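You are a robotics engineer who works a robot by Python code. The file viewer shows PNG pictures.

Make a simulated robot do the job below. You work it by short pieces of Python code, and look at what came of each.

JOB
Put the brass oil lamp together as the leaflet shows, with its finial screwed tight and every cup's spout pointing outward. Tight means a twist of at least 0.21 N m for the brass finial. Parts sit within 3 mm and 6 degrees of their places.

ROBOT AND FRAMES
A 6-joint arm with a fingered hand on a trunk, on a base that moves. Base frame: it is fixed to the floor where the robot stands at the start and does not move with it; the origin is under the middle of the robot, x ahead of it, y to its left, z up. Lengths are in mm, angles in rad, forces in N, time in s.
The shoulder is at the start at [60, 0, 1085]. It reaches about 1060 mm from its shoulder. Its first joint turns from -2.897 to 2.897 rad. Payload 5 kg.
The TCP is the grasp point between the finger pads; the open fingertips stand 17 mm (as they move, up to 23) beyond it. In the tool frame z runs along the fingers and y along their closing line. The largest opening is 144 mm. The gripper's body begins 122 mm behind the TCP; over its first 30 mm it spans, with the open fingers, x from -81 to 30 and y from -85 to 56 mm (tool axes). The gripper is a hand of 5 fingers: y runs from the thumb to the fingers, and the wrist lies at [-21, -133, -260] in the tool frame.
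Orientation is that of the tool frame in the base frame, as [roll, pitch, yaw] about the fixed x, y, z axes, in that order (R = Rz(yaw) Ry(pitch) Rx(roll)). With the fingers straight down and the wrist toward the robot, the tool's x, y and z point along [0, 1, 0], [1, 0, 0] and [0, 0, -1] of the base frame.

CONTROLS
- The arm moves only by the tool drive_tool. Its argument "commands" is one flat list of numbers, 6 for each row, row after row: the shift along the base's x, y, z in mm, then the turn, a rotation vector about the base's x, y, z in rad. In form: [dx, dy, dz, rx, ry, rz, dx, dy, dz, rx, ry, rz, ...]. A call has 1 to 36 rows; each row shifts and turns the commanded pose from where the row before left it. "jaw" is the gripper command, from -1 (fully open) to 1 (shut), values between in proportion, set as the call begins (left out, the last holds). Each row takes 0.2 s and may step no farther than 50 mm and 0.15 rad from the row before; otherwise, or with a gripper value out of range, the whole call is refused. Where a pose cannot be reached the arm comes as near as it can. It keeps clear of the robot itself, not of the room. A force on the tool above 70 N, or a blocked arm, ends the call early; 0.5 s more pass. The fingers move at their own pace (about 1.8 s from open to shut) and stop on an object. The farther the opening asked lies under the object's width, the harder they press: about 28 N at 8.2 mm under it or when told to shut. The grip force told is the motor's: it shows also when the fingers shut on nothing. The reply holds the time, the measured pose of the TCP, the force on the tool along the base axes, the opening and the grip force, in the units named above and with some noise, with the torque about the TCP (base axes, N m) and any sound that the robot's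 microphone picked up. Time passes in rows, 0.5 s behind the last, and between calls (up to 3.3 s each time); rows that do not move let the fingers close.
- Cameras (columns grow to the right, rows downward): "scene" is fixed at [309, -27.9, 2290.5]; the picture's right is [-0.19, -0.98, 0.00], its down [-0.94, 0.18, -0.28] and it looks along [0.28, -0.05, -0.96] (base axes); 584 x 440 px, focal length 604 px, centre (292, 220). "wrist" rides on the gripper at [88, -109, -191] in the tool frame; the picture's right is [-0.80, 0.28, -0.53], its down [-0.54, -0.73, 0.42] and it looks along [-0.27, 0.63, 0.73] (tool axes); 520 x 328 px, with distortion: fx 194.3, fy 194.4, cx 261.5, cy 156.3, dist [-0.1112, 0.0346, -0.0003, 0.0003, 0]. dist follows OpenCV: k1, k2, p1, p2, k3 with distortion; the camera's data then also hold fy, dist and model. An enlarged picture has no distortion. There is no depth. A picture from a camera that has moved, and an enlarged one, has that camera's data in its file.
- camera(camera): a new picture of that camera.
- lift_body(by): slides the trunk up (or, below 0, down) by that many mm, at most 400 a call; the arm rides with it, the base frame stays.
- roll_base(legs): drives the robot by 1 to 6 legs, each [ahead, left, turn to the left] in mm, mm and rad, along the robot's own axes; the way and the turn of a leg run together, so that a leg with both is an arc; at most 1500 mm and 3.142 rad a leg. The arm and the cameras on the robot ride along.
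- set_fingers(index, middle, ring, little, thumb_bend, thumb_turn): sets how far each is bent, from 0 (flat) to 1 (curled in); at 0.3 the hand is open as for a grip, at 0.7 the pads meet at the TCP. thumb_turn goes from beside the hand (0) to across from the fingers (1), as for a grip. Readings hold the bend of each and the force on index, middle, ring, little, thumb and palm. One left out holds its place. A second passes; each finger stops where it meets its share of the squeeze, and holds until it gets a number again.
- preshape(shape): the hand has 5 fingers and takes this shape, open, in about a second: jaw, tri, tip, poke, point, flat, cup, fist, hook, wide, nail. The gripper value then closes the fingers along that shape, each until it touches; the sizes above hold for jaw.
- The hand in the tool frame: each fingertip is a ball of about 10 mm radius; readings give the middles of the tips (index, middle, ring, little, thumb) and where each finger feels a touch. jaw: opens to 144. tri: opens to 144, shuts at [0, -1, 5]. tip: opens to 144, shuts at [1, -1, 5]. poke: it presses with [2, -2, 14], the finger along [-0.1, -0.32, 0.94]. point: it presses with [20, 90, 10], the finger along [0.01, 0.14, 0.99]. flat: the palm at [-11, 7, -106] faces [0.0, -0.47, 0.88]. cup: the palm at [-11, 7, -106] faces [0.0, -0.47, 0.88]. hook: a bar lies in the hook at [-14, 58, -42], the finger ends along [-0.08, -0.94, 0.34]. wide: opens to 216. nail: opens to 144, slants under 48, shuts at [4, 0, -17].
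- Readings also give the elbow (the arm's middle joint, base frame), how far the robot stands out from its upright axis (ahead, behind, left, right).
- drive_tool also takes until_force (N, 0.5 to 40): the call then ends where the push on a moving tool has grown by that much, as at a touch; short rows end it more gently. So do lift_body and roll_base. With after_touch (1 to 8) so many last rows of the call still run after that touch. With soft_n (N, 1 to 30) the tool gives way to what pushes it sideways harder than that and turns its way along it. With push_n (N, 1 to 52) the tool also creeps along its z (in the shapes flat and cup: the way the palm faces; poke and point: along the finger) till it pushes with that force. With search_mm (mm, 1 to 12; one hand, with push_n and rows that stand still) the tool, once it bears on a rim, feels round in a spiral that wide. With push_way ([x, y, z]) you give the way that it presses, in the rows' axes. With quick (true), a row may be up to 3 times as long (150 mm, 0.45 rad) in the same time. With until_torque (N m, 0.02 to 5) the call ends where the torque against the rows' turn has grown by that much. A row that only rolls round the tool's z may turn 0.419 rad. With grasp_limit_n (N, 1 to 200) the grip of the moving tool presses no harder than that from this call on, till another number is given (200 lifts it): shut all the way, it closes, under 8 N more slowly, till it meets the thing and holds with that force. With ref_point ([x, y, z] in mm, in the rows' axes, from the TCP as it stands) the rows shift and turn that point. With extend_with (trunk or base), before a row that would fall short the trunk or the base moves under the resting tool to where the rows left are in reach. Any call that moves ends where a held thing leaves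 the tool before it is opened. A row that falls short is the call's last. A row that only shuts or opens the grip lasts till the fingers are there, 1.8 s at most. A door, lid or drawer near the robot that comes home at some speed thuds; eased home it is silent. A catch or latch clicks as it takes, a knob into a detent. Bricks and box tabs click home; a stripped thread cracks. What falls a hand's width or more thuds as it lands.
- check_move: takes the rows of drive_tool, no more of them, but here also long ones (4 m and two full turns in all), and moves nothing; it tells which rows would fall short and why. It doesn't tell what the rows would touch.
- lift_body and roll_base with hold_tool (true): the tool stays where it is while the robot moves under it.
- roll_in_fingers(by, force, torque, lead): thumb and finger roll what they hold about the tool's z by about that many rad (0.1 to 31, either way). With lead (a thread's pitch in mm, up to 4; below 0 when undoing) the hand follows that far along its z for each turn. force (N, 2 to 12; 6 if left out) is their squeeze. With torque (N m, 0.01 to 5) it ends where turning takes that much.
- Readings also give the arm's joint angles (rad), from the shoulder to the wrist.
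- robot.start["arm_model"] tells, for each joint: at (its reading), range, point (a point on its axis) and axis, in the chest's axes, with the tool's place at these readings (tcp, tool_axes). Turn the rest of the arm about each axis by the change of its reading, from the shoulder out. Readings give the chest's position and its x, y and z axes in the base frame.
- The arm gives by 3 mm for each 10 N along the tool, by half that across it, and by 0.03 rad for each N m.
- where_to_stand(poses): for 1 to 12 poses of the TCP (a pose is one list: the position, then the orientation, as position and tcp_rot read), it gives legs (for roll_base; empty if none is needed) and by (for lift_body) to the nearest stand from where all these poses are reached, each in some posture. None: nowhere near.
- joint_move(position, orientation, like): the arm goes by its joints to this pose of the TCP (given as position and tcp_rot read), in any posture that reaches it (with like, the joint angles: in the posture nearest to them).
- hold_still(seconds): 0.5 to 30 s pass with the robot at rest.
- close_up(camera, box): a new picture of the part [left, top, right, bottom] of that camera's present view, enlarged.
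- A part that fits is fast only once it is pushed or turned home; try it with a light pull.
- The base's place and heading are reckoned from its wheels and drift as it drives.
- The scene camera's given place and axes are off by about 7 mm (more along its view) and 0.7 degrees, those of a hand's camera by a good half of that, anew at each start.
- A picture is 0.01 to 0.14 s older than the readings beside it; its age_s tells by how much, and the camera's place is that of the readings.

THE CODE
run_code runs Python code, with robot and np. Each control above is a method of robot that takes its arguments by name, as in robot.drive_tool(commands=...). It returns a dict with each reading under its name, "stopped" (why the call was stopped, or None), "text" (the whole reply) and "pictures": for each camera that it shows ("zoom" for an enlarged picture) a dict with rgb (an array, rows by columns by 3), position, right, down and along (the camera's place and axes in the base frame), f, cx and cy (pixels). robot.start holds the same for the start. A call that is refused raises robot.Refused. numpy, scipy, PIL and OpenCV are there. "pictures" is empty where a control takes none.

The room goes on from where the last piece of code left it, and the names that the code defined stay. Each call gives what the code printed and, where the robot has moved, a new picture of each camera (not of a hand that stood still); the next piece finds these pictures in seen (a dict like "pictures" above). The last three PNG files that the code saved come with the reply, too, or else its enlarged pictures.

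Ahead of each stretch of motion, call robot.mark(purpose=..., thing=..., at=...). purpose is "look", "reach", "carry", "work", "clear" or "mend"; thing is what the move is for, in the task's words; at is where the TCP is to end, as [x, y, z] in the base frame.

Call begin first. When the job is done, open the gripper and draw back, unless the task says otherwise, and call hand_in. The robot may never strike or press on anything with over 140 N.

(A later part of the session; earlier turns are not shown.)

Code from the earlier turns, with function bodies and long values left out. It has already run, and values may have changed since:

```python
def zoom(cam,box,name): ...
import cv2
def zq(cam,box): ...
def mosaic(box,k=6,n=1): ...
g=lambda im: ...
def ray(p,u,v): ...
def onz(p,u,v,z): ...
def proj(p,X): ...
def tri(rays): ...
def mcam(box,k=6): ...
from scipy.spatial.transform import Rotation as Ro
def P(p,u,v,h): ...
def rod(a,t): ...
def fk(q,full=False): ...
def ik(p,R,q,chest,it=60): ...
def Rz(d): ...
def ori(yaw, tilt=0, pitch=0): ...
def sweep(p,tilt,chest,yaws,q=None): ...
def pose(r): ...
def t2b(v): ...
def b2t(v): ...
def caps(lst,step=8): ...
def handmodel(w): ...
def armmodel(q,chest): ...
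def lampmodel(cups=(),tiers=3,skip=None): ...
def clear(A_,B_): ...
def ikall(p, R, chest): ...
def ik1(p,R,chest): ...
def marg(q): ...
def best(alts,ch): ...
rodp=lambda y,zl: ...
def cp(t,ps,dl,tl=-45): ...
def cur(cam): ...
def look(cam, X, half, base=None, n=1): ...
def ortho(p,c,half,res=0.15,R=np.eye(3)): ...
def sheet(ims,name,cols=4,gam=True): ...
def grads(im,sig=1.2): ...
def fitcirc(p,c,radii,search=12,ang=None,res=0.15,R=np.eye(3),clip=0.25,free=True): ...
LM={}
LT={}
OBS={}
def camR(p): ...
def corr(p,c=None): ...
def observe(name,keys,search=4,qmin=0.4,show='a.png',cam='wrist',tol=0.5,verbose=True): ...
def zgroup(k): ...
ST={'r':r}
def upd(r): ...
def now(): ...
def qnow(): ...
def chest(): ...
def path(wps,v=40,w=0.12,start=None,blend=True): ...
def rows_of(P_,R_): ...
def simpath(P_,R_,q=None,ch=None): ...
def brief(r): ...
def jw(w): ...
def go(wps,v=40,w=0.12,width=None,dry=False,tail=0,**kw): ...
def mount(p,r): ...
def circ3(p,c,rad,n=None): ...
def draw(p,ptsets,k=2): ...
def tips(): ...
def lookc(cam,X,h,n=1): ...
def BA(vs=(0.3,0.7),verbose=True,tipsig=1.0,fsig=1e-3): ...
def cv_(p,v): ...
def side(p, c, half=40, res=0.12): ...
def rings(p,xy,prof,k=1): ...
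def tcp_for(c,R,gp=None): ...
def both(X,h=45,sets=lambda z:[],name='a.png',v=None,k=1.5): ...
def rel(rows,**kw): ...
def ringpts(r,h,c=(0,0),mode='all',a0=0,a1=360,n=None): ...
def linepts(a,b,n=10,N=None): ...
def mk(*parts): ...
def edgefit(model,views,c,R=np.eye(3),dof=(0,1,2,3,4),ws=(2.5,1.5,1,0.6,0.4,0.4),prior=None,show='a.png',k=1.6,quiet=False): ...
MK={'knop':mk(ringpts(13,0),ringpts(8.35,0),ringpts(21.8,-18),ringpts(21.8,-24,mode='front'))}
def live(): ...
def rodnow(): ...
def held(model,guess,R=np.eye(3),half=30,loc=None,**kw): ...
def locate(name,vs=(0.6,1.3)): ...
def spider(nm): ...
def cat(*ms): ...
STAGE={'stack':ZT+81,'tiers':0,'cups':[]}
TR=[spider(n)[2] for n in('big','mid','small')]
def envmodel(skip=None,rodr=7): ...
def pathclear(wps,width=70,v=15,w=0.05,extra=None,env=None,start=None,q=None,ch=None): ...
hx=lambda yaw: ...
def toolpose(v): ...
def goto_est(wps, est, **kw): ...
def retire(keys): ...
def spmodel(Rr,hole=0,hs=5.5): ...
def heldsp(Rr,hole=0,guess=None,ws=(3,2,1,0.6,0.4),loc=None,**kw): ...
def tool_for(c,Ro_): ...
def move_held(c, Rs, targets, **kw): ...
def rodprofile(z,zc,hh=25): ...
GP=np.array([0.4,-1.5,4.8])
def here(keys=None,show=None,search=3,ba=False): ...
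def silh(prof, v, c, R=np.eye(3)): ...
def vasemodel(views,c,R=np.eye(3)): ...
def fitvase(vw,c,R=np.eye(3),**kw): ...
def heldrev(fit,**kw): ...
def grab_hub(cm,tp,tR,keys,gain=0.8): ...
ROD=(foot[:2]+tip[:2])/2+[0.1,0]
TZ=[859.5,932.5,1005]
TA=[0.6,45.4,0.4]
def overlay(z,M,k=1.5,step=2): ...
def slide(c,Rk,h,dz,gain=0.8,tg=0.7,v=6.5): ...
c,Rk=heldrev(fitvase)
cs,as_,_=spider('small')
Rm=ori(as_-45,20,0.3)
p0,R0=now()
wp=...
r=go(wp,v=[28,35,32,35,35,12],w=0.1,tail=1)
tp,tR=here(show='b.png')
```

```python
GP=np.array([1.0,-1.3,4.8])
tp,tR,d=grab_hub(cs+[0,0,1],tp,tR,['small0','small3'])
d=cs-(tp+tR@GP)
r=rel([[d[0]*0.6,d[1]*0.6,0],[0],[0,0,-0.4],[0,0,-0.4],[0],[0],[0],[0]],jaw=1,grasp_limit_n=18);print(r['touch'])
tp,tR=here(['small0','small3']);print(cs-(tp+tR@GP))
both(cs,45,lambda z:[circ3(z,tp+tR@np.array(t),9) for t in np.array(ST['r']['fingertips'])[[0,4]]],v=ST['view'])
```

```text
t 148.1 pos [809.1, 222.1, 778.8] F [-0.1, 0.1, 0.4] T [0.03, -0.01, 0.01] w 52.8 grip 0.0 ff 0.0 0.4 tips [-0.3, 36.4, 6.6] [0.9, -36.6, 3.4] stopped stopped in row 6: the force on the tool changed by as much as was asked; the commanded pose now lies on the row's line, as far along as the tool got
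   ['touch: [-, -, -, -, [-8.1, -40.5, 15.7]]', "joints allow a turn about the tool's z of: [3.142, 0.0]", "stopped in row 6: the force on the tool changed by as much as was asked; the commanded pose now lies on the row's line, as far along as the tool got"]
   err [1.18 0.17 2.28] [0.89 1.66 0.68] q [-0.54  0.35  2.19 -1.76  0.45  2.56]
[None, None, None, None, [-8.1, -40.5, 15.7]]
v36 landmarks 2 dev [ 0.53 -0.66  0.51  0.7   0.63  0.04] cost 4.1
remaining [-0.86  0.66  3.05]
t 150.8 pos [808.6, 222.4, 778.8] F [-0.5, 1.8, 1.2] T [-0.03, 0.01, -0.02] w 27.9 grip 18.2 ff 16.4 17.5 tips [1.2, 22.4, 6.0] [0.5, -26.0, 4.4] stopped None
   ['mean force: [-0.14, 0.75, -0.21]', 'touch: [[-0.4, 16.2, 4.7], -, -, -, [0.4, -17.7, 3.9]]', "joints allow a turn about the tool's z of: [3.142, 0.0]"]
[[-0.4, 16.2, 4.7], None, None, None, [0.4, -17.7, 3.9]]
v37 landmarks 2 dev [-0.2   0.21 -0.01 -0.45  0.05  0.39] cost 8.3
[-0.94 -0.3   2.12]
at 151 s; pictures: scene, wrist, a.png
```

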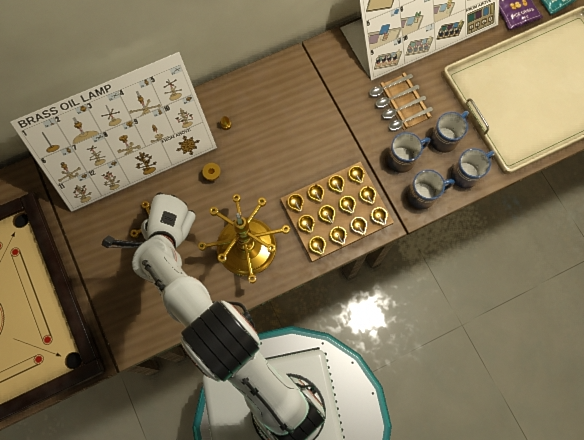

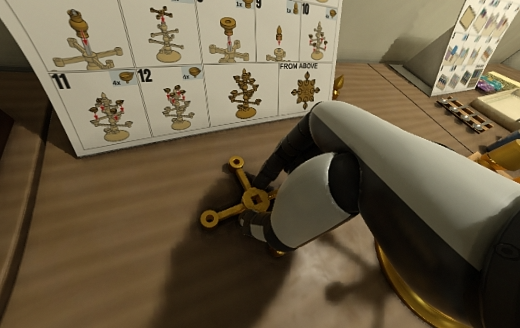

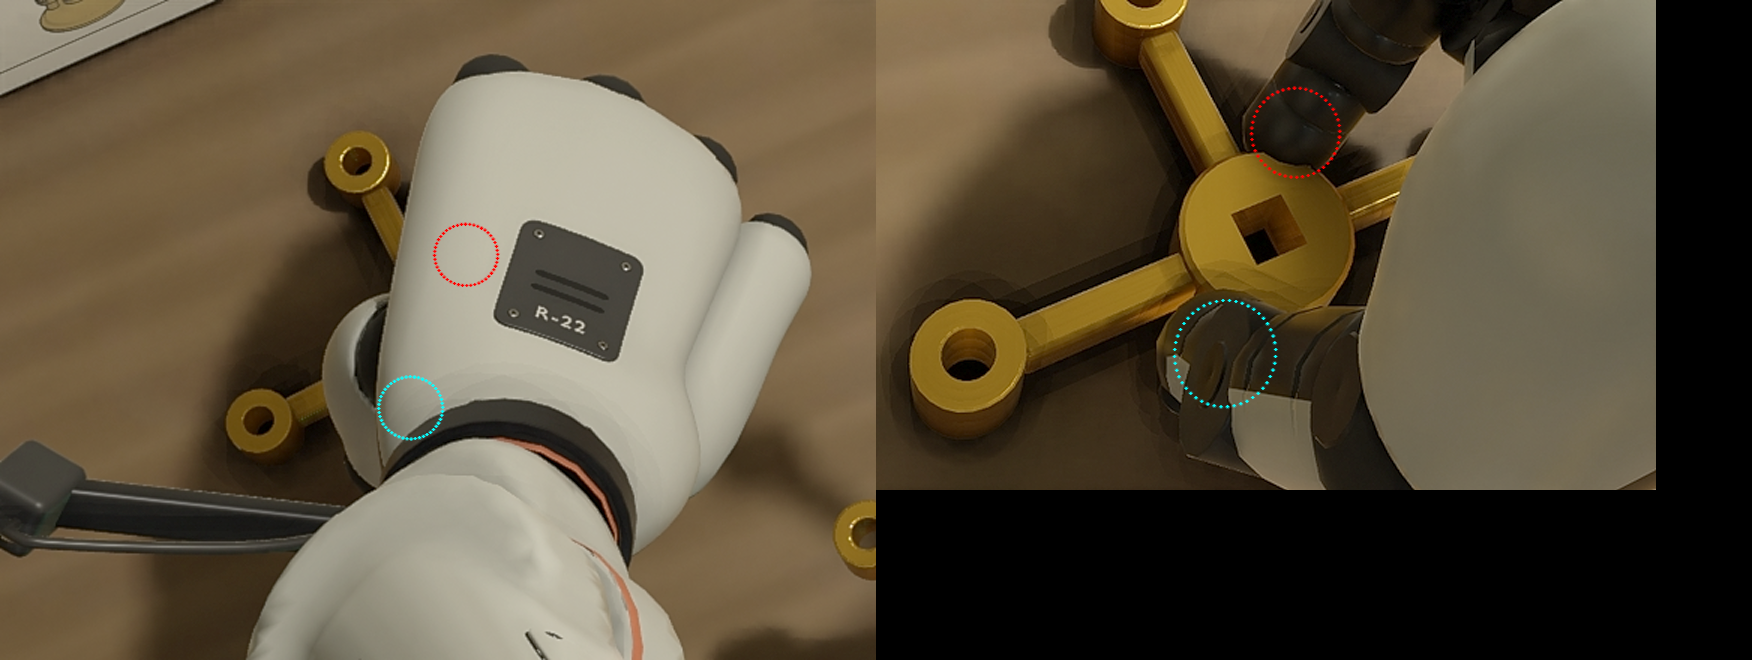

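```python
retire([f'small{i}' for i in range(4)])
REL={'p':(cs-tp)@tR,'R':tR.T@Rz(as_)}
robot.mark(purpose='carry',thing='small arm cross onto the rod',at=[703,-2,1007])
wp=[tool_for(cs+[0,0,30],Rz(as_)),tool_for(cs+[3,0,130],Rz(as_+14)),tool_for([780,170,1075],Rz(as_+45)),tool_for([725,55,1108],Rz(as_+66)),tool_for([*ROD,1104],Rz(90.4)),tool_for([*ROD,1077],Rz(90.4))]
sp=caps([(REL['p']+REL['R']@[0,0,-8],REL['p']+REL['R']@Rz(90*k)@[58,0,-8],10,10) for k in range(4)])
pathclear(wp,34,extra=sp)
r=goto_est(wp,(tp,tR),v=[15,30,35,35,22,6],w=0.08,tail=2)
c,Rs=heldsp(TR[2],0)
```

```text
hand [41, 45, 52, 48, 46, 46, 49, 55, 63, 72, 76, 78, 81, 85, 91, 92, 94, 97, 102, 109, 118, 118, 109, 96, 83, 71, 60, 50, 42, 37, 36, 36, 35, 33, 31, 25, 11, 3]
min arm 96 table -3 wall 261 ik 0.0 dq 0.25 qmin [-0.54 -0.11  1.78 -1.75  0.31 -1.68] qmax [0.35 0.35 2.19 0.36 1.73 2.55]
rows 25 ikerr 0.048957172171959995 dq 0.44563575097500085 qmin [-0.54 -0.11  1.77 -1.75  0.31 -1.68] qmax [0.34 0.35 2.19 0.35 1.74 2.55] qend [ 0.34 -0.03  1.83  0.23  1.67 -1.68]
Traceback (most recent call last):
  File "code68", line 8, in <module>
    r=goto_est(wp,(tp,tR),v=[15,30,35,35,22,6],w=0.08,tail=2)
  File "code36", line 13, in goto_est
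    return go([(np.array(p)+dp,dR@R) for p,R in wps],**kw)
  File "code18", line 40, in go
    raise Exception('path not ok')
Exception: path not ok
at 151 s; pictures: none, as the robot has not moved
```

```python
wp=[tool_for(cs+[0,0,30],Rz(as_)),tool_for(cs+[-5,-5,200],Rz(as_+3)),tool_for([775,160,1085],Rz(as_+22)),tool_for([725,55,1112],Rz(as_+58)),tool_for([*ROD,1104],Rz(90.4)),tool_for([*ROD,1077],Rz(90.4))]
pathclear(wp,34,extra=sp)
r=goto_est(wp,(tp,tR),v=[15,35,35,35,22,6],w=0.1,tail=2)
c,Rs=heldsp(TR[2],0)
```

```text
hand [41, 45, 53, 48, 44, 43, 43, 46, 52, 58, 66, 73, 81, 88, 97, 100, 106, 112, 114, 116, 113, 112, 112, 109, 99, 90, 81, 72, 64, 57, 51, 45, 41, 39, 38, 39, 38, 36, 35, 33, 31, 26, 11, 3]
min arm 96 table -3 wall 261 ik 0.0 dq 0.15 qmin [-0.54 -0.25  1.78 -1.75  0.45 -1.68] qmax [0.35 0.35 2.19 0.33 1.73 2.55]
t 157.2 pos [702.4, 2.2, 1078.5] F [0.6, 0.5, -2.5] T [0.01, 0.04, -0.02] w 26.3 grip 18.1 ff 16.5 16.2 tips [1.2, 22.4, 6.0] [2.8, -26.0, 3.5] stopped None
   ['mean force: [0.21, -0.44, -3.31]', 'touch: [[-0.3, 16.0, 5.3], -, -, -, [0.4, -18.5, 3.1]]', "joints allow a turn about the tool's z of: [2.793, -1.047]"]
   err [-2.07  2.54 -0.37] [ 6.97  4.55 -2.68] q [ 0.34 -0.04  1.84  0.24  1.67 -1.68]
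v38 landmarks 3 dev [-0.29  0.37 -0.03 -0.77 -0.48  0.76] cost 1.7
fit c [ 700.75    0.04 1075.76] tilt(deg) axis xy [ 3.38 -1.  ] yaw 89.64 inl [0.16, 0.43, 0.43, 0.69, 0.52, 0.36, 0.1, 0.14, 0.06, 0.0]
at 157 s; pictures: scene, wrist, a.png
```

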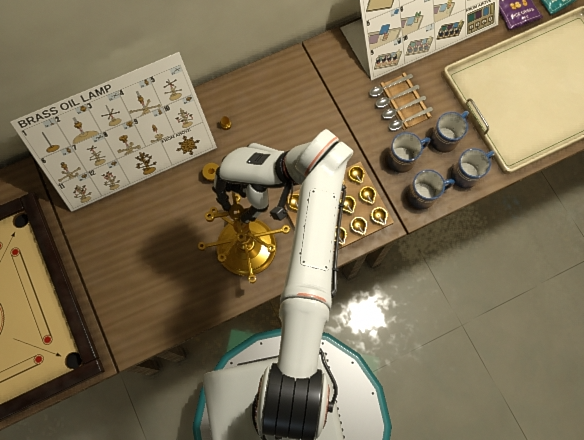

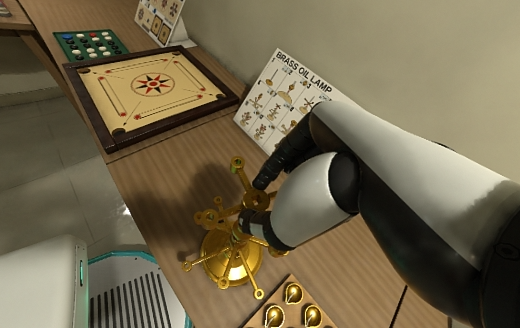

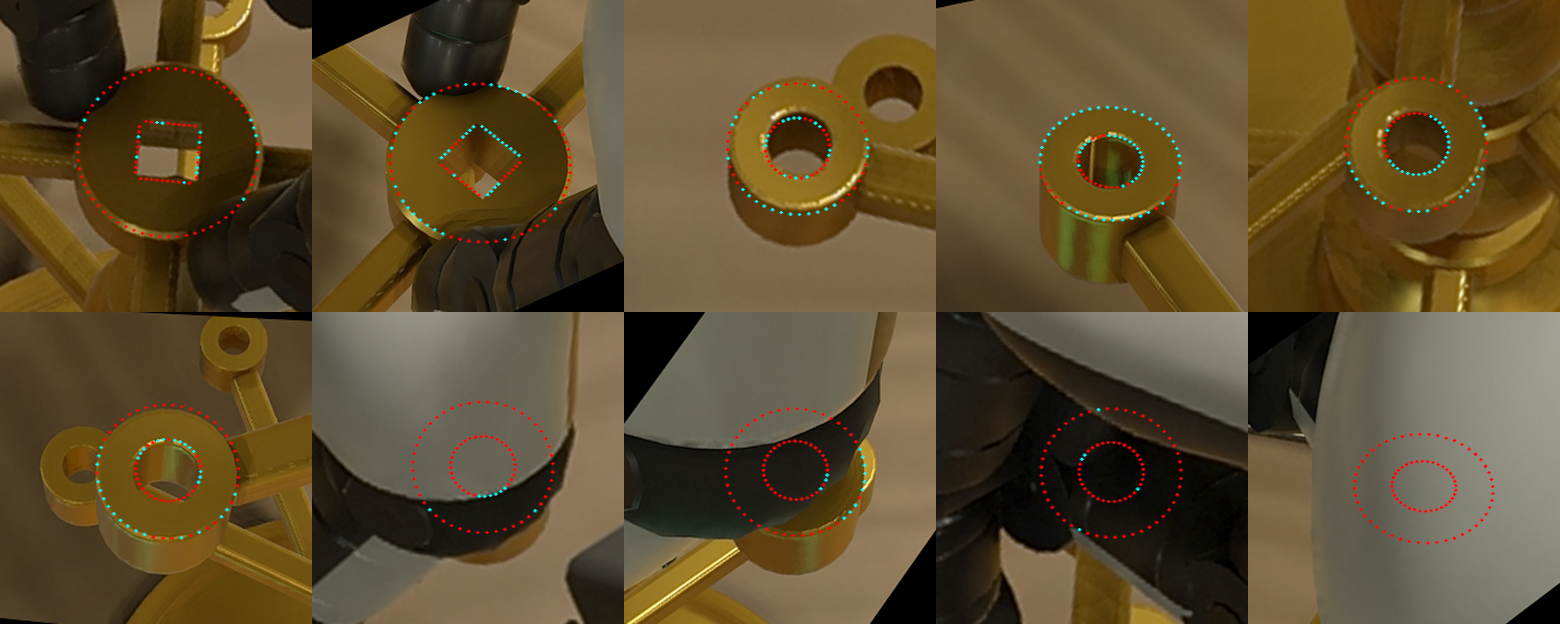

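```python
def zgroup(k):
    if k[:3] in('big','sma','mid'):return 'sock'
    if k[:3]=='cup':return 'cup'
    if k[1:]=='vase':return 'vase'
    return k
def sockpos(t,k):
    a=np.radians(TA[t]+90*k);return np.r_[ROD+TR[t]*np.array([np.cos(a),np.sin(a)]),TZ[t]]
def scene_socks(tiers,tag,show='b.png',qmin=0.55):
    ps=corr(cur('scene'));ims=[];got=[]
    for t in tiers:
        for k in range(4):
            nm=f'{tag}{t}{k}';X=LM.get(nm,sockpos(t,k));z=look('scene',X,20,ps,n=4);f=fitcirc(corr(z),X,[4.35,9.45],2.5)
            if f is None:continue
            ok=f['q']>qmin and np.abs(f['rad']-[4.35,9.45]).max()<0.25
            if ok:OBS[('S',nm)]=ray(z,*proj(corr(z),f['C']));LM[nm]=f['C'];LT[nm]=([4.35,9.45],None);got.append(nm);print(nm,f['C'],f['C']-sockpos(t,k),round(f['q'],2))
            cv2.putText(f['vis'],nm+('' if ok else ' X'),(2,14),0,0.5,(255,255,255),1);ims.append(f['vis'])
    if show:sheet(ims,show,4)
    return got
TZ=[859.3,932.2,1004.9]
scene_socks([0,1],'T')
c,Rs=heldsp(TR[2],0,guess=(c,Rs),ws=(1.5,1.2,1,0.8,0.6,0.4))
```

```text
T01 [699.51 104.04 859.3 ] [0.11 0.48 0.  ] 0.85
T10 [758.89  56.43 932.2 ] [ 0.86 -0.52  0.  ] 0.74
T11 [642.94  56.2  932.2 ] [0.78 0.06 0.  ] 0.83
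T12 [643.2  -59.75 932.2 ] [ 0.22 -0.03  0.  ] 0.6
v39 landmarks 6 dev [ 0.28  0.44  0.28 -0.89 -0.56  2.14] cost 9.0
fit c [ 701.24   -0.02 1075.48] tilt(deg) axis xy [ 2.13 -1.  ] yaw 89.54 inl [0.27, 0.46, 0.3, 0.75, 0.55, 0.61, 0.06, 0.23, 0.06, 0.0]
at 157 s; pictures: b.png, a.png
```

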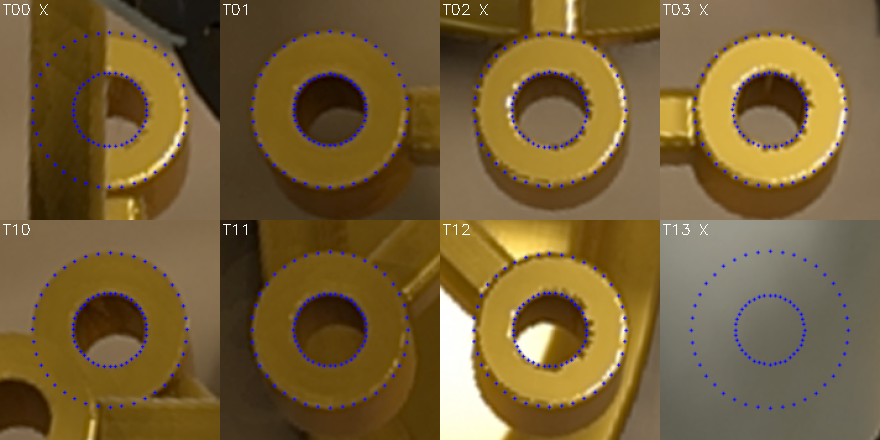

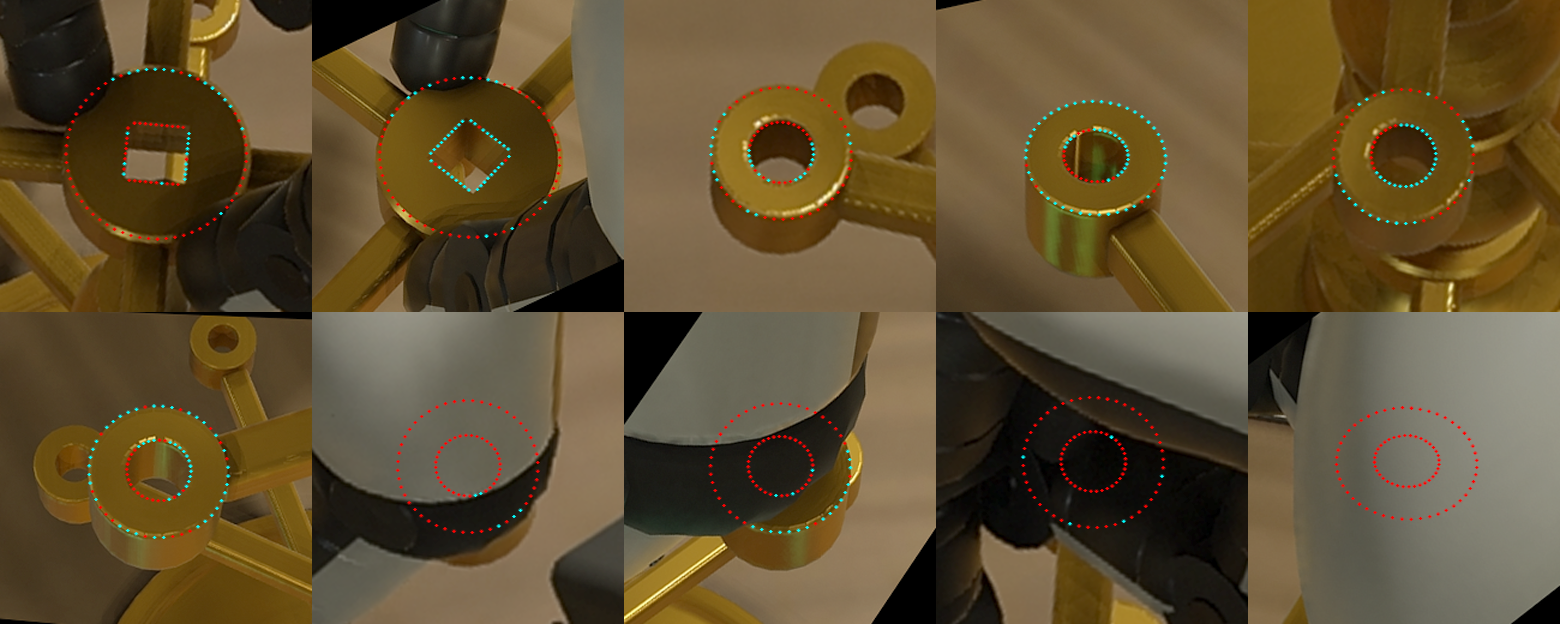

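```python
xy=c[:2]+(ROD+[0.2,0]-c[:2])*0.7;Rt=Rz(90.4)
r=move_held(c,Rs,[([*xy,c[2]-3],Rt),([*xy,c[2]-23],Rt)],v=[2,4],w=0.02,until_force=3,tail=1)
c,Rs=heldsp(TR[2],0)
```

```text
t 159.4 pos [702.8, 0.1, 1054.2] F [-1.0, 0.3, -3.7] T [0.01, 0.01, -0.01] w 26.3 grip 18.2 ff 16.4 16.2 tips [1.2, 22.4, 6.0] [2.8, -26.0, 3.5] stopped None
   ['touch: [[0.1, 16.1, 4.8], -, -, -, [-1.2, -17.6, 3.0]]', "joints allow a turn about the tool's z of: [2.967, -1.047]"]
   err [ 0.93 -1.21 -1.3 ] [ 0.89 -1.15  6.14] q [ 0.34 -0.05  1.9   0.28  1.59 -1.72]
v40 landmarks 6 dev [ 1.22  0.81  0.34 -0.72  1.27  0.47] cost 10.7
fit c [ 700.68   -1.42 1052.34] tilt(deg) axis xy [-0.41 -0.  ] yaw 90.70 inl [0.23, 0.39, 0.52, 0.8, 0.56, 0.74, 0.04, 0.23, 0.08, 0.0]
at 159 s; pictures: scene, wrist, a.png
```

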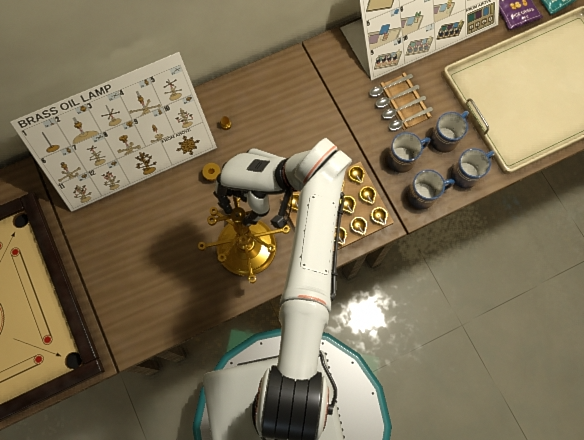

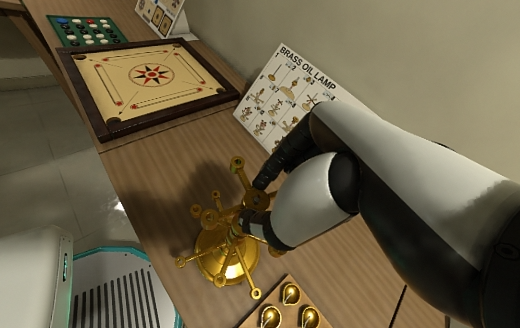

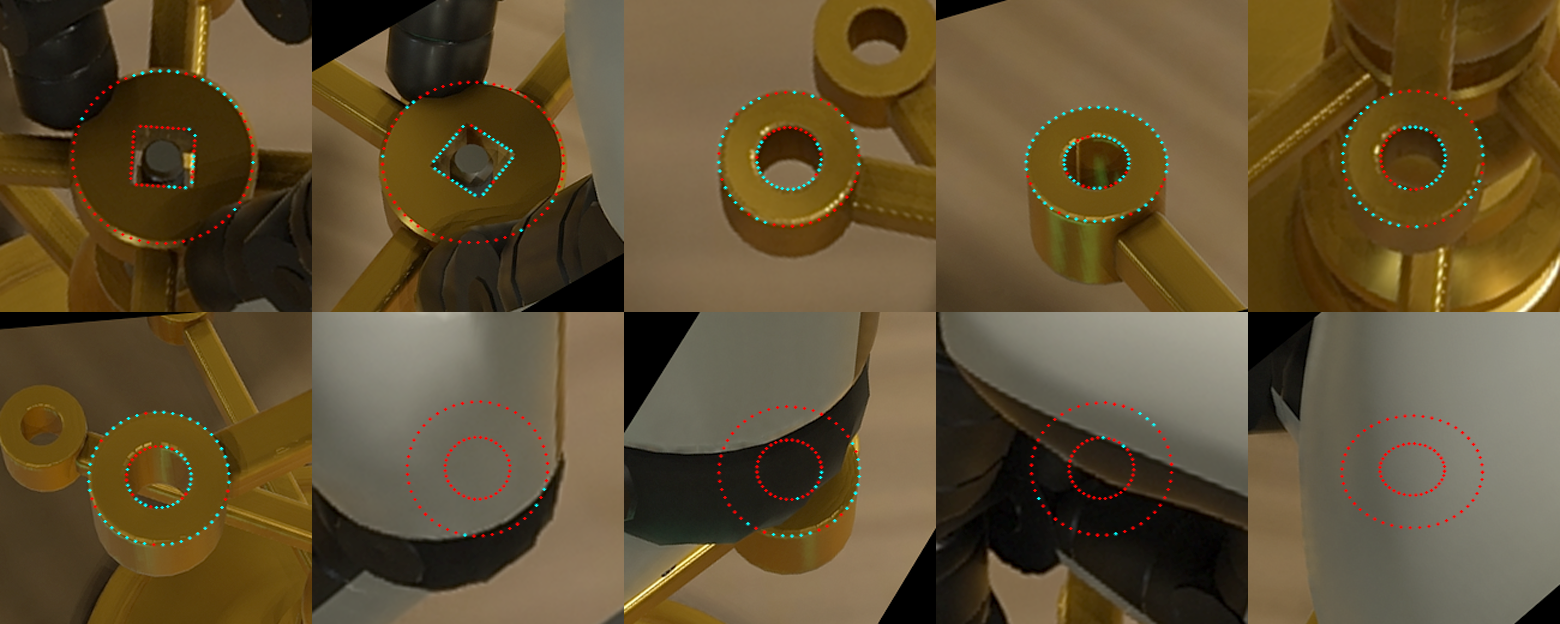

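```python
p0,R0=now()
r=go([(p0+[0,0,-20],R0),(p0+[0,0,-51],R0)],v=[4,5],until_force=4,soft_n=2)
c,Rs=heldsp(TR[2],0)
```

```text
t 162.5 pos [702.0, 0.6, 1009.2] F [-0.2, 0.2, -2.2] T [0.01, 0.02, 0.01] w 25.9 grip 17.9 ff 15.7 15.8 tips [2.6, 21.6, 6.0] [1.1, -25.7, 3.8] stopped stopped in row 13: the force on the tool changed by as much as was asked; the commanded pose now lies on the row's line, as far along as the tool got
   ['touch: [[0.3, 15.2, 4.8], -, -, -, [-1.8, -17.5, 3.7]]', "joints allow a turn about the tool's z of: [3.316, -1.047]", "stopped in row 13: the force on the tool changed by as much as was asked; the commanded pose now lies on the row's line, as far along as the tool got"]
   err [-0.8  0.5  6. ] [-0.67 -2.11 -1.31] q [ 0.34 -0.02  1.98  0.34  1.49 -1.76]
v41 landmarks 6 dev [ 1.05  0.24  0.27  0.01  0.43 -0.31] cost 8.6
fit c [ 700.68   -1.12 1006.17] tilt(deg) axis xy [ 0.41 -0.95] yaw 92.52 inl [0.25, 0.2, 0.69, 0.75, 0.67, 0.42, 0.04, 0.12, 0.08, 0.0]
at 162 s; pictures: scene, wrist, a.png
```

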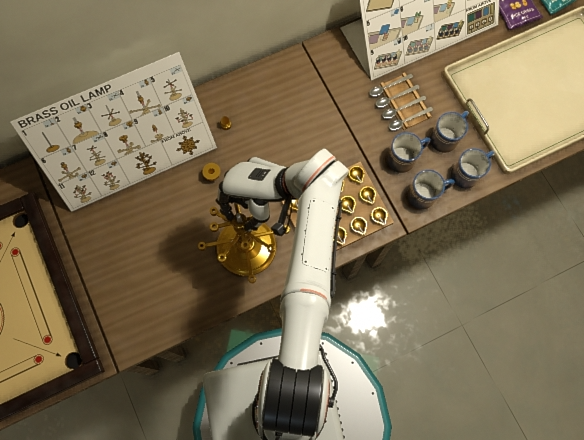

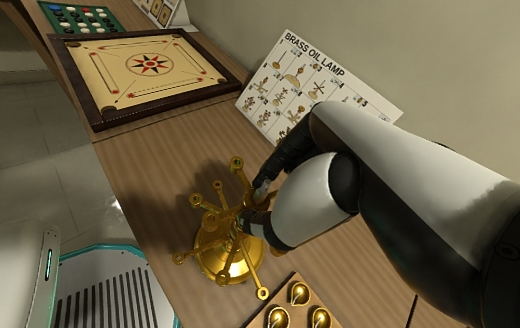

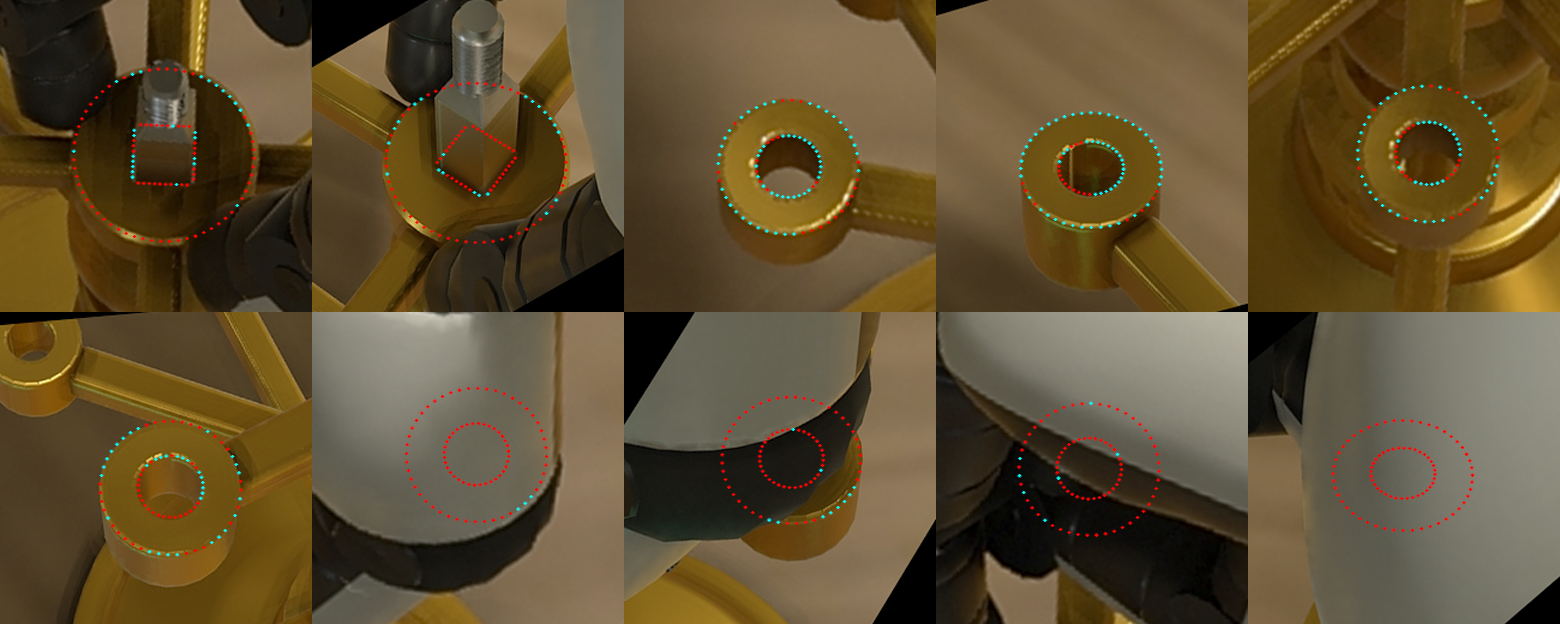

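```python
r=move_held(c,Rs,[([c[0],c[1]-0.1,c[2]-0.8],Rz(90.4))],v=2,w=0.02,tail=1)
robot.mark(purpose='clear',thing='small arm cross',at=(now()[0]+[5,-5,70]).tolist())
r=rel([[0]]*2,jaw=jw(50))
c,Rs=heldsp(TR[2],0,guess=(c-[0,0,1],Rz(90.4)),ws=(2,1.2,0.8,0.6,0.4))
STAGE.update(stack=1005,tiers=3)
cc=LM['collar']-[0,0,4];p0,R0=now()
for yaw,tl in[(20,18),(0,18),(-20,18)]:
    Rc=ori(yaw,tl,1.2)
    wp=[(p0+[3,-3,72],R0),([800,0,1075],ori((45+yaw)/2,17,1)),(tcp_for(cc+[-5,0,130],Rc),Rc),(tcp_for(cc,Rc),Rc)]
    pathclear(wp,66)
```

```text
t 163.6 pos [701.9, 0.9, 1009.1] F [0.0, -0.5, -2.1] T [-0.01, -0.01, 0.0] w 25.9 grip 18.3 ff 15.7 15.7 tips [2.6, 21.6, 6.0] [1.1, -25.7, 3.8] stopped None
   ['touch: [[0.2, 15.3, 4.8], -, -, -, [-1.4, -19.0, 3.3]]', "joints allow a turn about the tool's z of: [3.316, -1.047]"]
   err [-0.14  0.4   0.72] [ 5.57  0.87 -1.65] q [ 0.33 -0.04  2.01  0.36  1.44 -1.72]
t 165.3 pos [700.7, 2.9, 1007.9] F [0.0, 0.8, -0.5] T [-0.01, -0.01, 0.0] w 51.3 grip 0.0 ff 0.1 0.1 tips [-0.2, 35.0, 5.3] [-0.5, -37.2, 3.2] stopped None
   ['mean force: [-0.18, -0.15, -0.02]', "joints allow a turn about the tool's z of: [3.316, -1.047]"]
v42 landmarks 6 dev [ 0.5   0.14 -0.08  0.37 -0.04 -0.46] cost 13.3
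fit c [ 701.05   -0.97 1005.9 ] tilt(deg) axis xy [ 0.59 -0.34] yaw 90.21 inl [0.38, 0.36, 0.54, 0.71, 0.65, 0.42, 0.0, 0.01, 0.05, 0.0]
hand [3, 4, 8, 18, 23, 28, 25, 19, 18, 23, 31, 42, 51, 40, 31, 25, 24, 27, 33, 38, 45, 53, 61, 68, 77, 76, 68, 61, 56, 52, 47, 37, 29, 21, 18]
min arm 36 table 18 wall 199 ik 0.0 dq 0.05 qmin [ 0.12 -0.07  1.71  0.27  0.67 -1.72] qmax [ 0.34  0.58  2.01  0.97  1.59 -1.16]
hand [3, 4, 8, 18, 23, 28, 25, 19, 16, 17, 22, 29, 38, 47, 39, 29, 23, 21, 25, 30, 35, 42, 50, 57, 64, 72, 70, 60, 51, 42, 33, 25, 17, 8, -2, -7]
min arm -3 table 18 wall 202 ik 0.0 dq 0.10 qmin [ 0.05 -0.07  1.8   0.27  0.33 -1.72] qmax [ 0.34  0.48  2.01  1.31  1.59 -0.66]
hand [3, 4, 8, 18, 23, 27, 27, 22, 18, 16, 14, 15, 17, 21, 27, 33, 39, 45, 35, 27, 22, 23, 28, 33, 39, 47, 55, 61, 67, 59, 50, 40, 27, 15, 4, -6, -14, -21, -32, -35]
min arm -39 table 18 wall 212 ik 5.2 dq 1.34 qmin [-0.06 -0.08  1.87 -2.54  0.03 -1.72] qmax [0.34 0.42 2.02 0.39 1.59 3.  ]
at 165 s; pictures: scene, wrist, a.png
```

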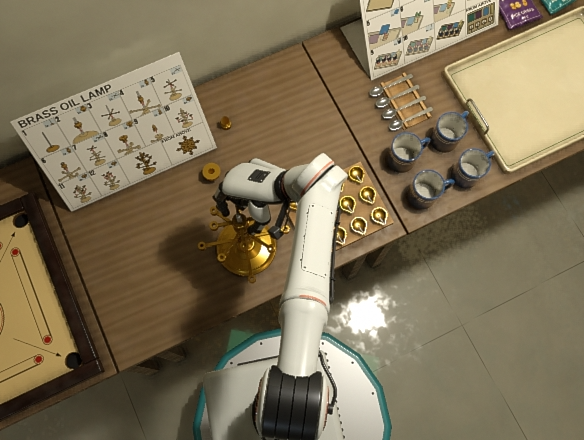

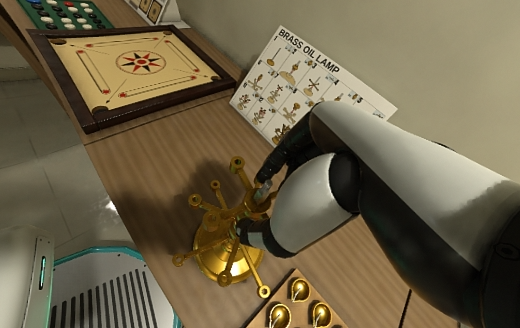

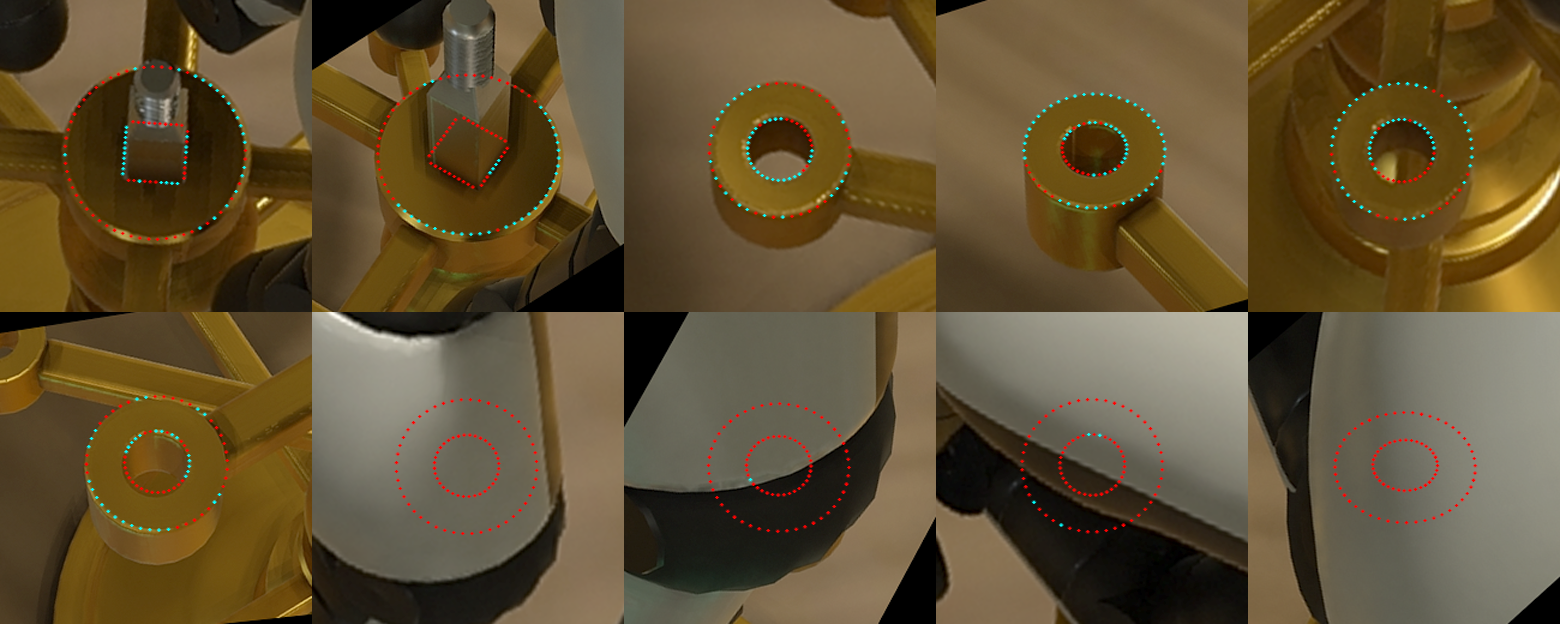

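```python
TZ[2]=1005.5
Rc=ori(40,17,1.2)
wp=[(p0+[3,-3,78],R0),([810,0,1080],ori(43,17,1)),(tcp_for(cc+[-8,-3,140],Rc),Rc),(tcp_for(cc+[0,0,30],Rc),Rc),(tcp_for(cc-[0,0,1],Rc),Rc)]
pathclear(wp,66)
robot.mark(purpose='reach',thing='collar',at=tcp_for(cc,Rc).tolist())
r=go(wp,v=[28,40,42,35,10],width=61,tail=1)
tp,tR=here(show='b.png');print(tp+tR@GP,cc,now()[0]-tp)
both(cc,50,lambda z:[circ3(z,tp+tR@np.array(t),9) for t in np.array(r['fingertips'])[[0,4]]],v=ST['view'])
```

```text
hand [3, 3, 8, 18, 23, 28, 32, 25, 24, 27, 35, 45, 57, 60, 50, 43, 39, 38, 40, 46, 52, 59, 66, 75, 82, 84, 74, 67, 61, 57, 55, 44, 35, 26, 19, 16]
min arm 58 table 17 wall 177 ik 0.0 dq 0.05 qmin [ 0.14 -0.07  1.5   0.25  1.   -1.72] qmax [ 0.34  0.7   2.01  0.69  1.62 -1.47]
t 169.4 pos [916.0, 50.3, 795.6] F [0.0, 0.6, 0.8] T [0.03, 0.02, 0.02] w 59.3 grip 0.0 ff 0.0 0.0 tips [-0.3, 39.5, 4.9] [-0.5, -41.9, 4.2] stopped None
   ["joints allow a turn about the tool's z of: [0.698, -1.222]"]
   err [ 0.84 -1.4   1.12] [-3.78  3.45  4.22] q [ 0.14  0.69  1.55  0.68  1.   -1.64]
collar [0.6 0.6] q0.76
v43 landmarks 1 dev [-0.15  0.51 -0.11 -0.58 -0.17  0.01] cost 1.1
[914.4   49.97 790.96] [912.72  52.73 791.16] [-0.87  1.32  0.32]
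at 169 s; pictures: scene, wrist, b.png, a.png
```

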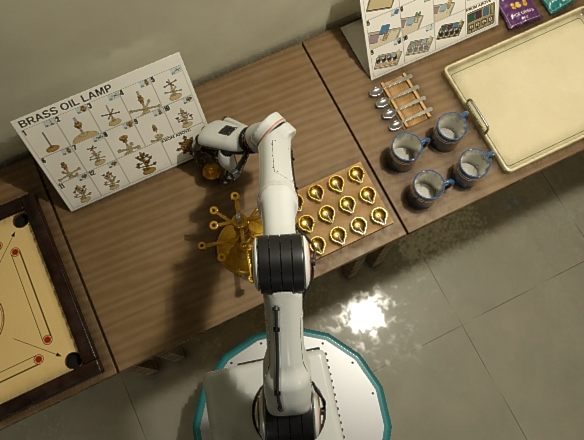

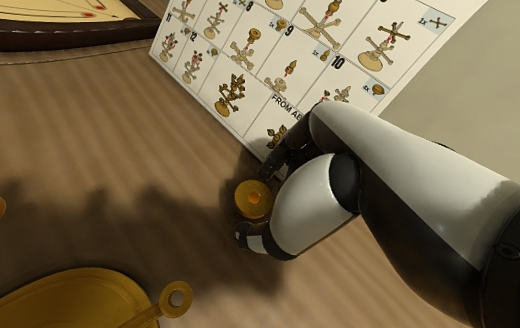

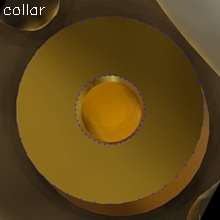

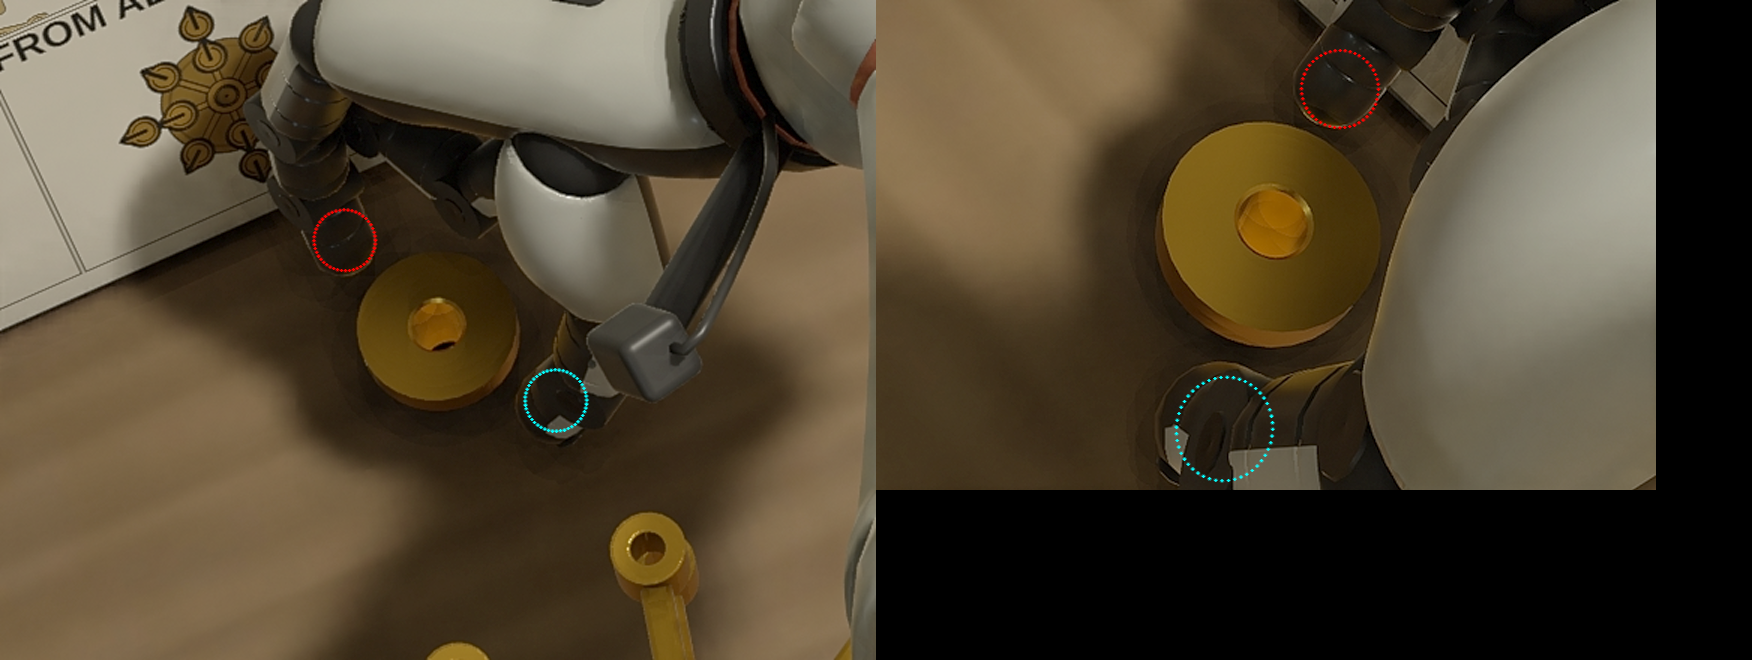

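```python
r=rel([[-1.0,1.6,-0.6]]+[[0]]*7,jaw=1,grasp_limit_n=15);print(r['touch'])
retire(['collar']);MK['collar']=mk(ringpts(23.4,0),ringpts(8.45,0,n=40),ringpts(23.4,-8,mode='front'))
tp,tR=here(['T00','T01','T10']if 'T00' in LM else ['T01','T10'])
vw=[lookc('scene',cc,32,3),cv_(look('wrist',cc,32,corr(cur('wrist')),2),ST['view'])]
c,Rk=edgefit(MK['collar'],vw[1:],LM['collar'],dof=(0,1),ws=(2,1,0.5),show='b.png')
REL={'p':(c-tp)@tR,'R':tR.T};print(REL['p']);assert r['finger forces'][0]>8
robot.mark(purpose='carry',thing='collar onto the rod',at=[703,-2,1040])
wp=[tool_for(c+[-3,-2,60],np.eye(3)),tool_for([860,25,1060],np.eye(3)),tool_for([765,5,1130],np.eye(3)),tool_for([*ROD,1126],Rz(-3)),tool_for([*ROD,1099],Rz(-3))]
vs_=caps([(REL['p']+REL['R']@[0,0,-8],REL['p']+REL['R']@[0,0,-20],14,14)])
pathclear(wp,46,extra=vs_)
r=goto_est(wp,(tp,tR),v=[25,45,40,22,6],tail=2)
c,Rk=heldrev(lambda vw,c,R,**k:edgefit(MK['collar'],vw,c,R,**k))
```

```text
t 171.4 pos [915.4, 51.0, 794.8] F [-0.1, 0.0, 0.5] T [-0.02, 0.04, 0.03] w 40.7 grip 15.0 ff 12.4 12.8 tips [0.3, 29.6, 5.9] [-1.1, -30.9, 3.9] stopped None
   ['mean force: [-0.15, -0.04, -0.05]', 'touch: [[1.4, 22.9, 5.5], -, -, -, [-2.6, -20.4, 3.8]]', "joints allow a turn about the tool's z of: [0.698, -1.222]"]
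[[1.4, 22.9, 5.5], None, None, None, [-2.6, -20.4, 3.8]]
v44 landmarks 0 dev [0. 0. 0. 0. 0. 0.] cost 0.0
fit c [912.87  52.87 795.16] tilt(deg) axis xy [0. 0.] yaw 0.00 inl [0.58]
[3.82 0.36 0.16]
hand [18, 20, 26, 35, 45, 55, 60, 61, 64, 69, 76, 76, 74, 71, 68, 68, 68, 68, 69, 73, 70, 69, 70, 69, 70, 71, 69, 69, 60, 50, 43, 38, 31, 17, 9]
min arm 59 table -0 wall 177 ik 0.0 dq 0.05 qmin [ 0.14 -0.15  1.47  0.23  1.   -1.65] qmax [ 0.35  0.69  1.89  0.68  1.62 -1.43]
t 175.7 pos [703.2, -4.4, 1098.5] F [0.9, -0.3, -2.2] T [-0.01, -0.02, -0.01] w 40.1 grip 14.5 ff 12.5 12.5 tips [0.3, 29.6, 5.9] [-0.7, -29.4, 3.7] stopped None
   ['mean force: [-0.21, -0.27, -2.08]', 'touch: [[0.5, 23.9, 5.6], -, -, -, [-1.1, -21.1, 3.8]]', "joints allow a turn about the tool's z of: [2.793, -1.047]"]
   err [ 0.33 -1.03 -0.14] [-1.85 -2.68  1.07] q [ 0.35 -0.14  1.89  0.27  1.55 -1.52]
v45 landmarks 8 dev [ 0.71  0.68  0.44  0.39  0.33 -1.03] cost 19.0
predicted [ 701.68   -2.53 1099.1 ] [-0.2   0.11]
fit c [ 702.47   -1.84 1097.44] tilt(deg) axis xy [-1.43  0.55] yaw -2.97 inl [0.36, 0.53]
at 176 s; pictures: scene, wrist, b.png, a.png
```

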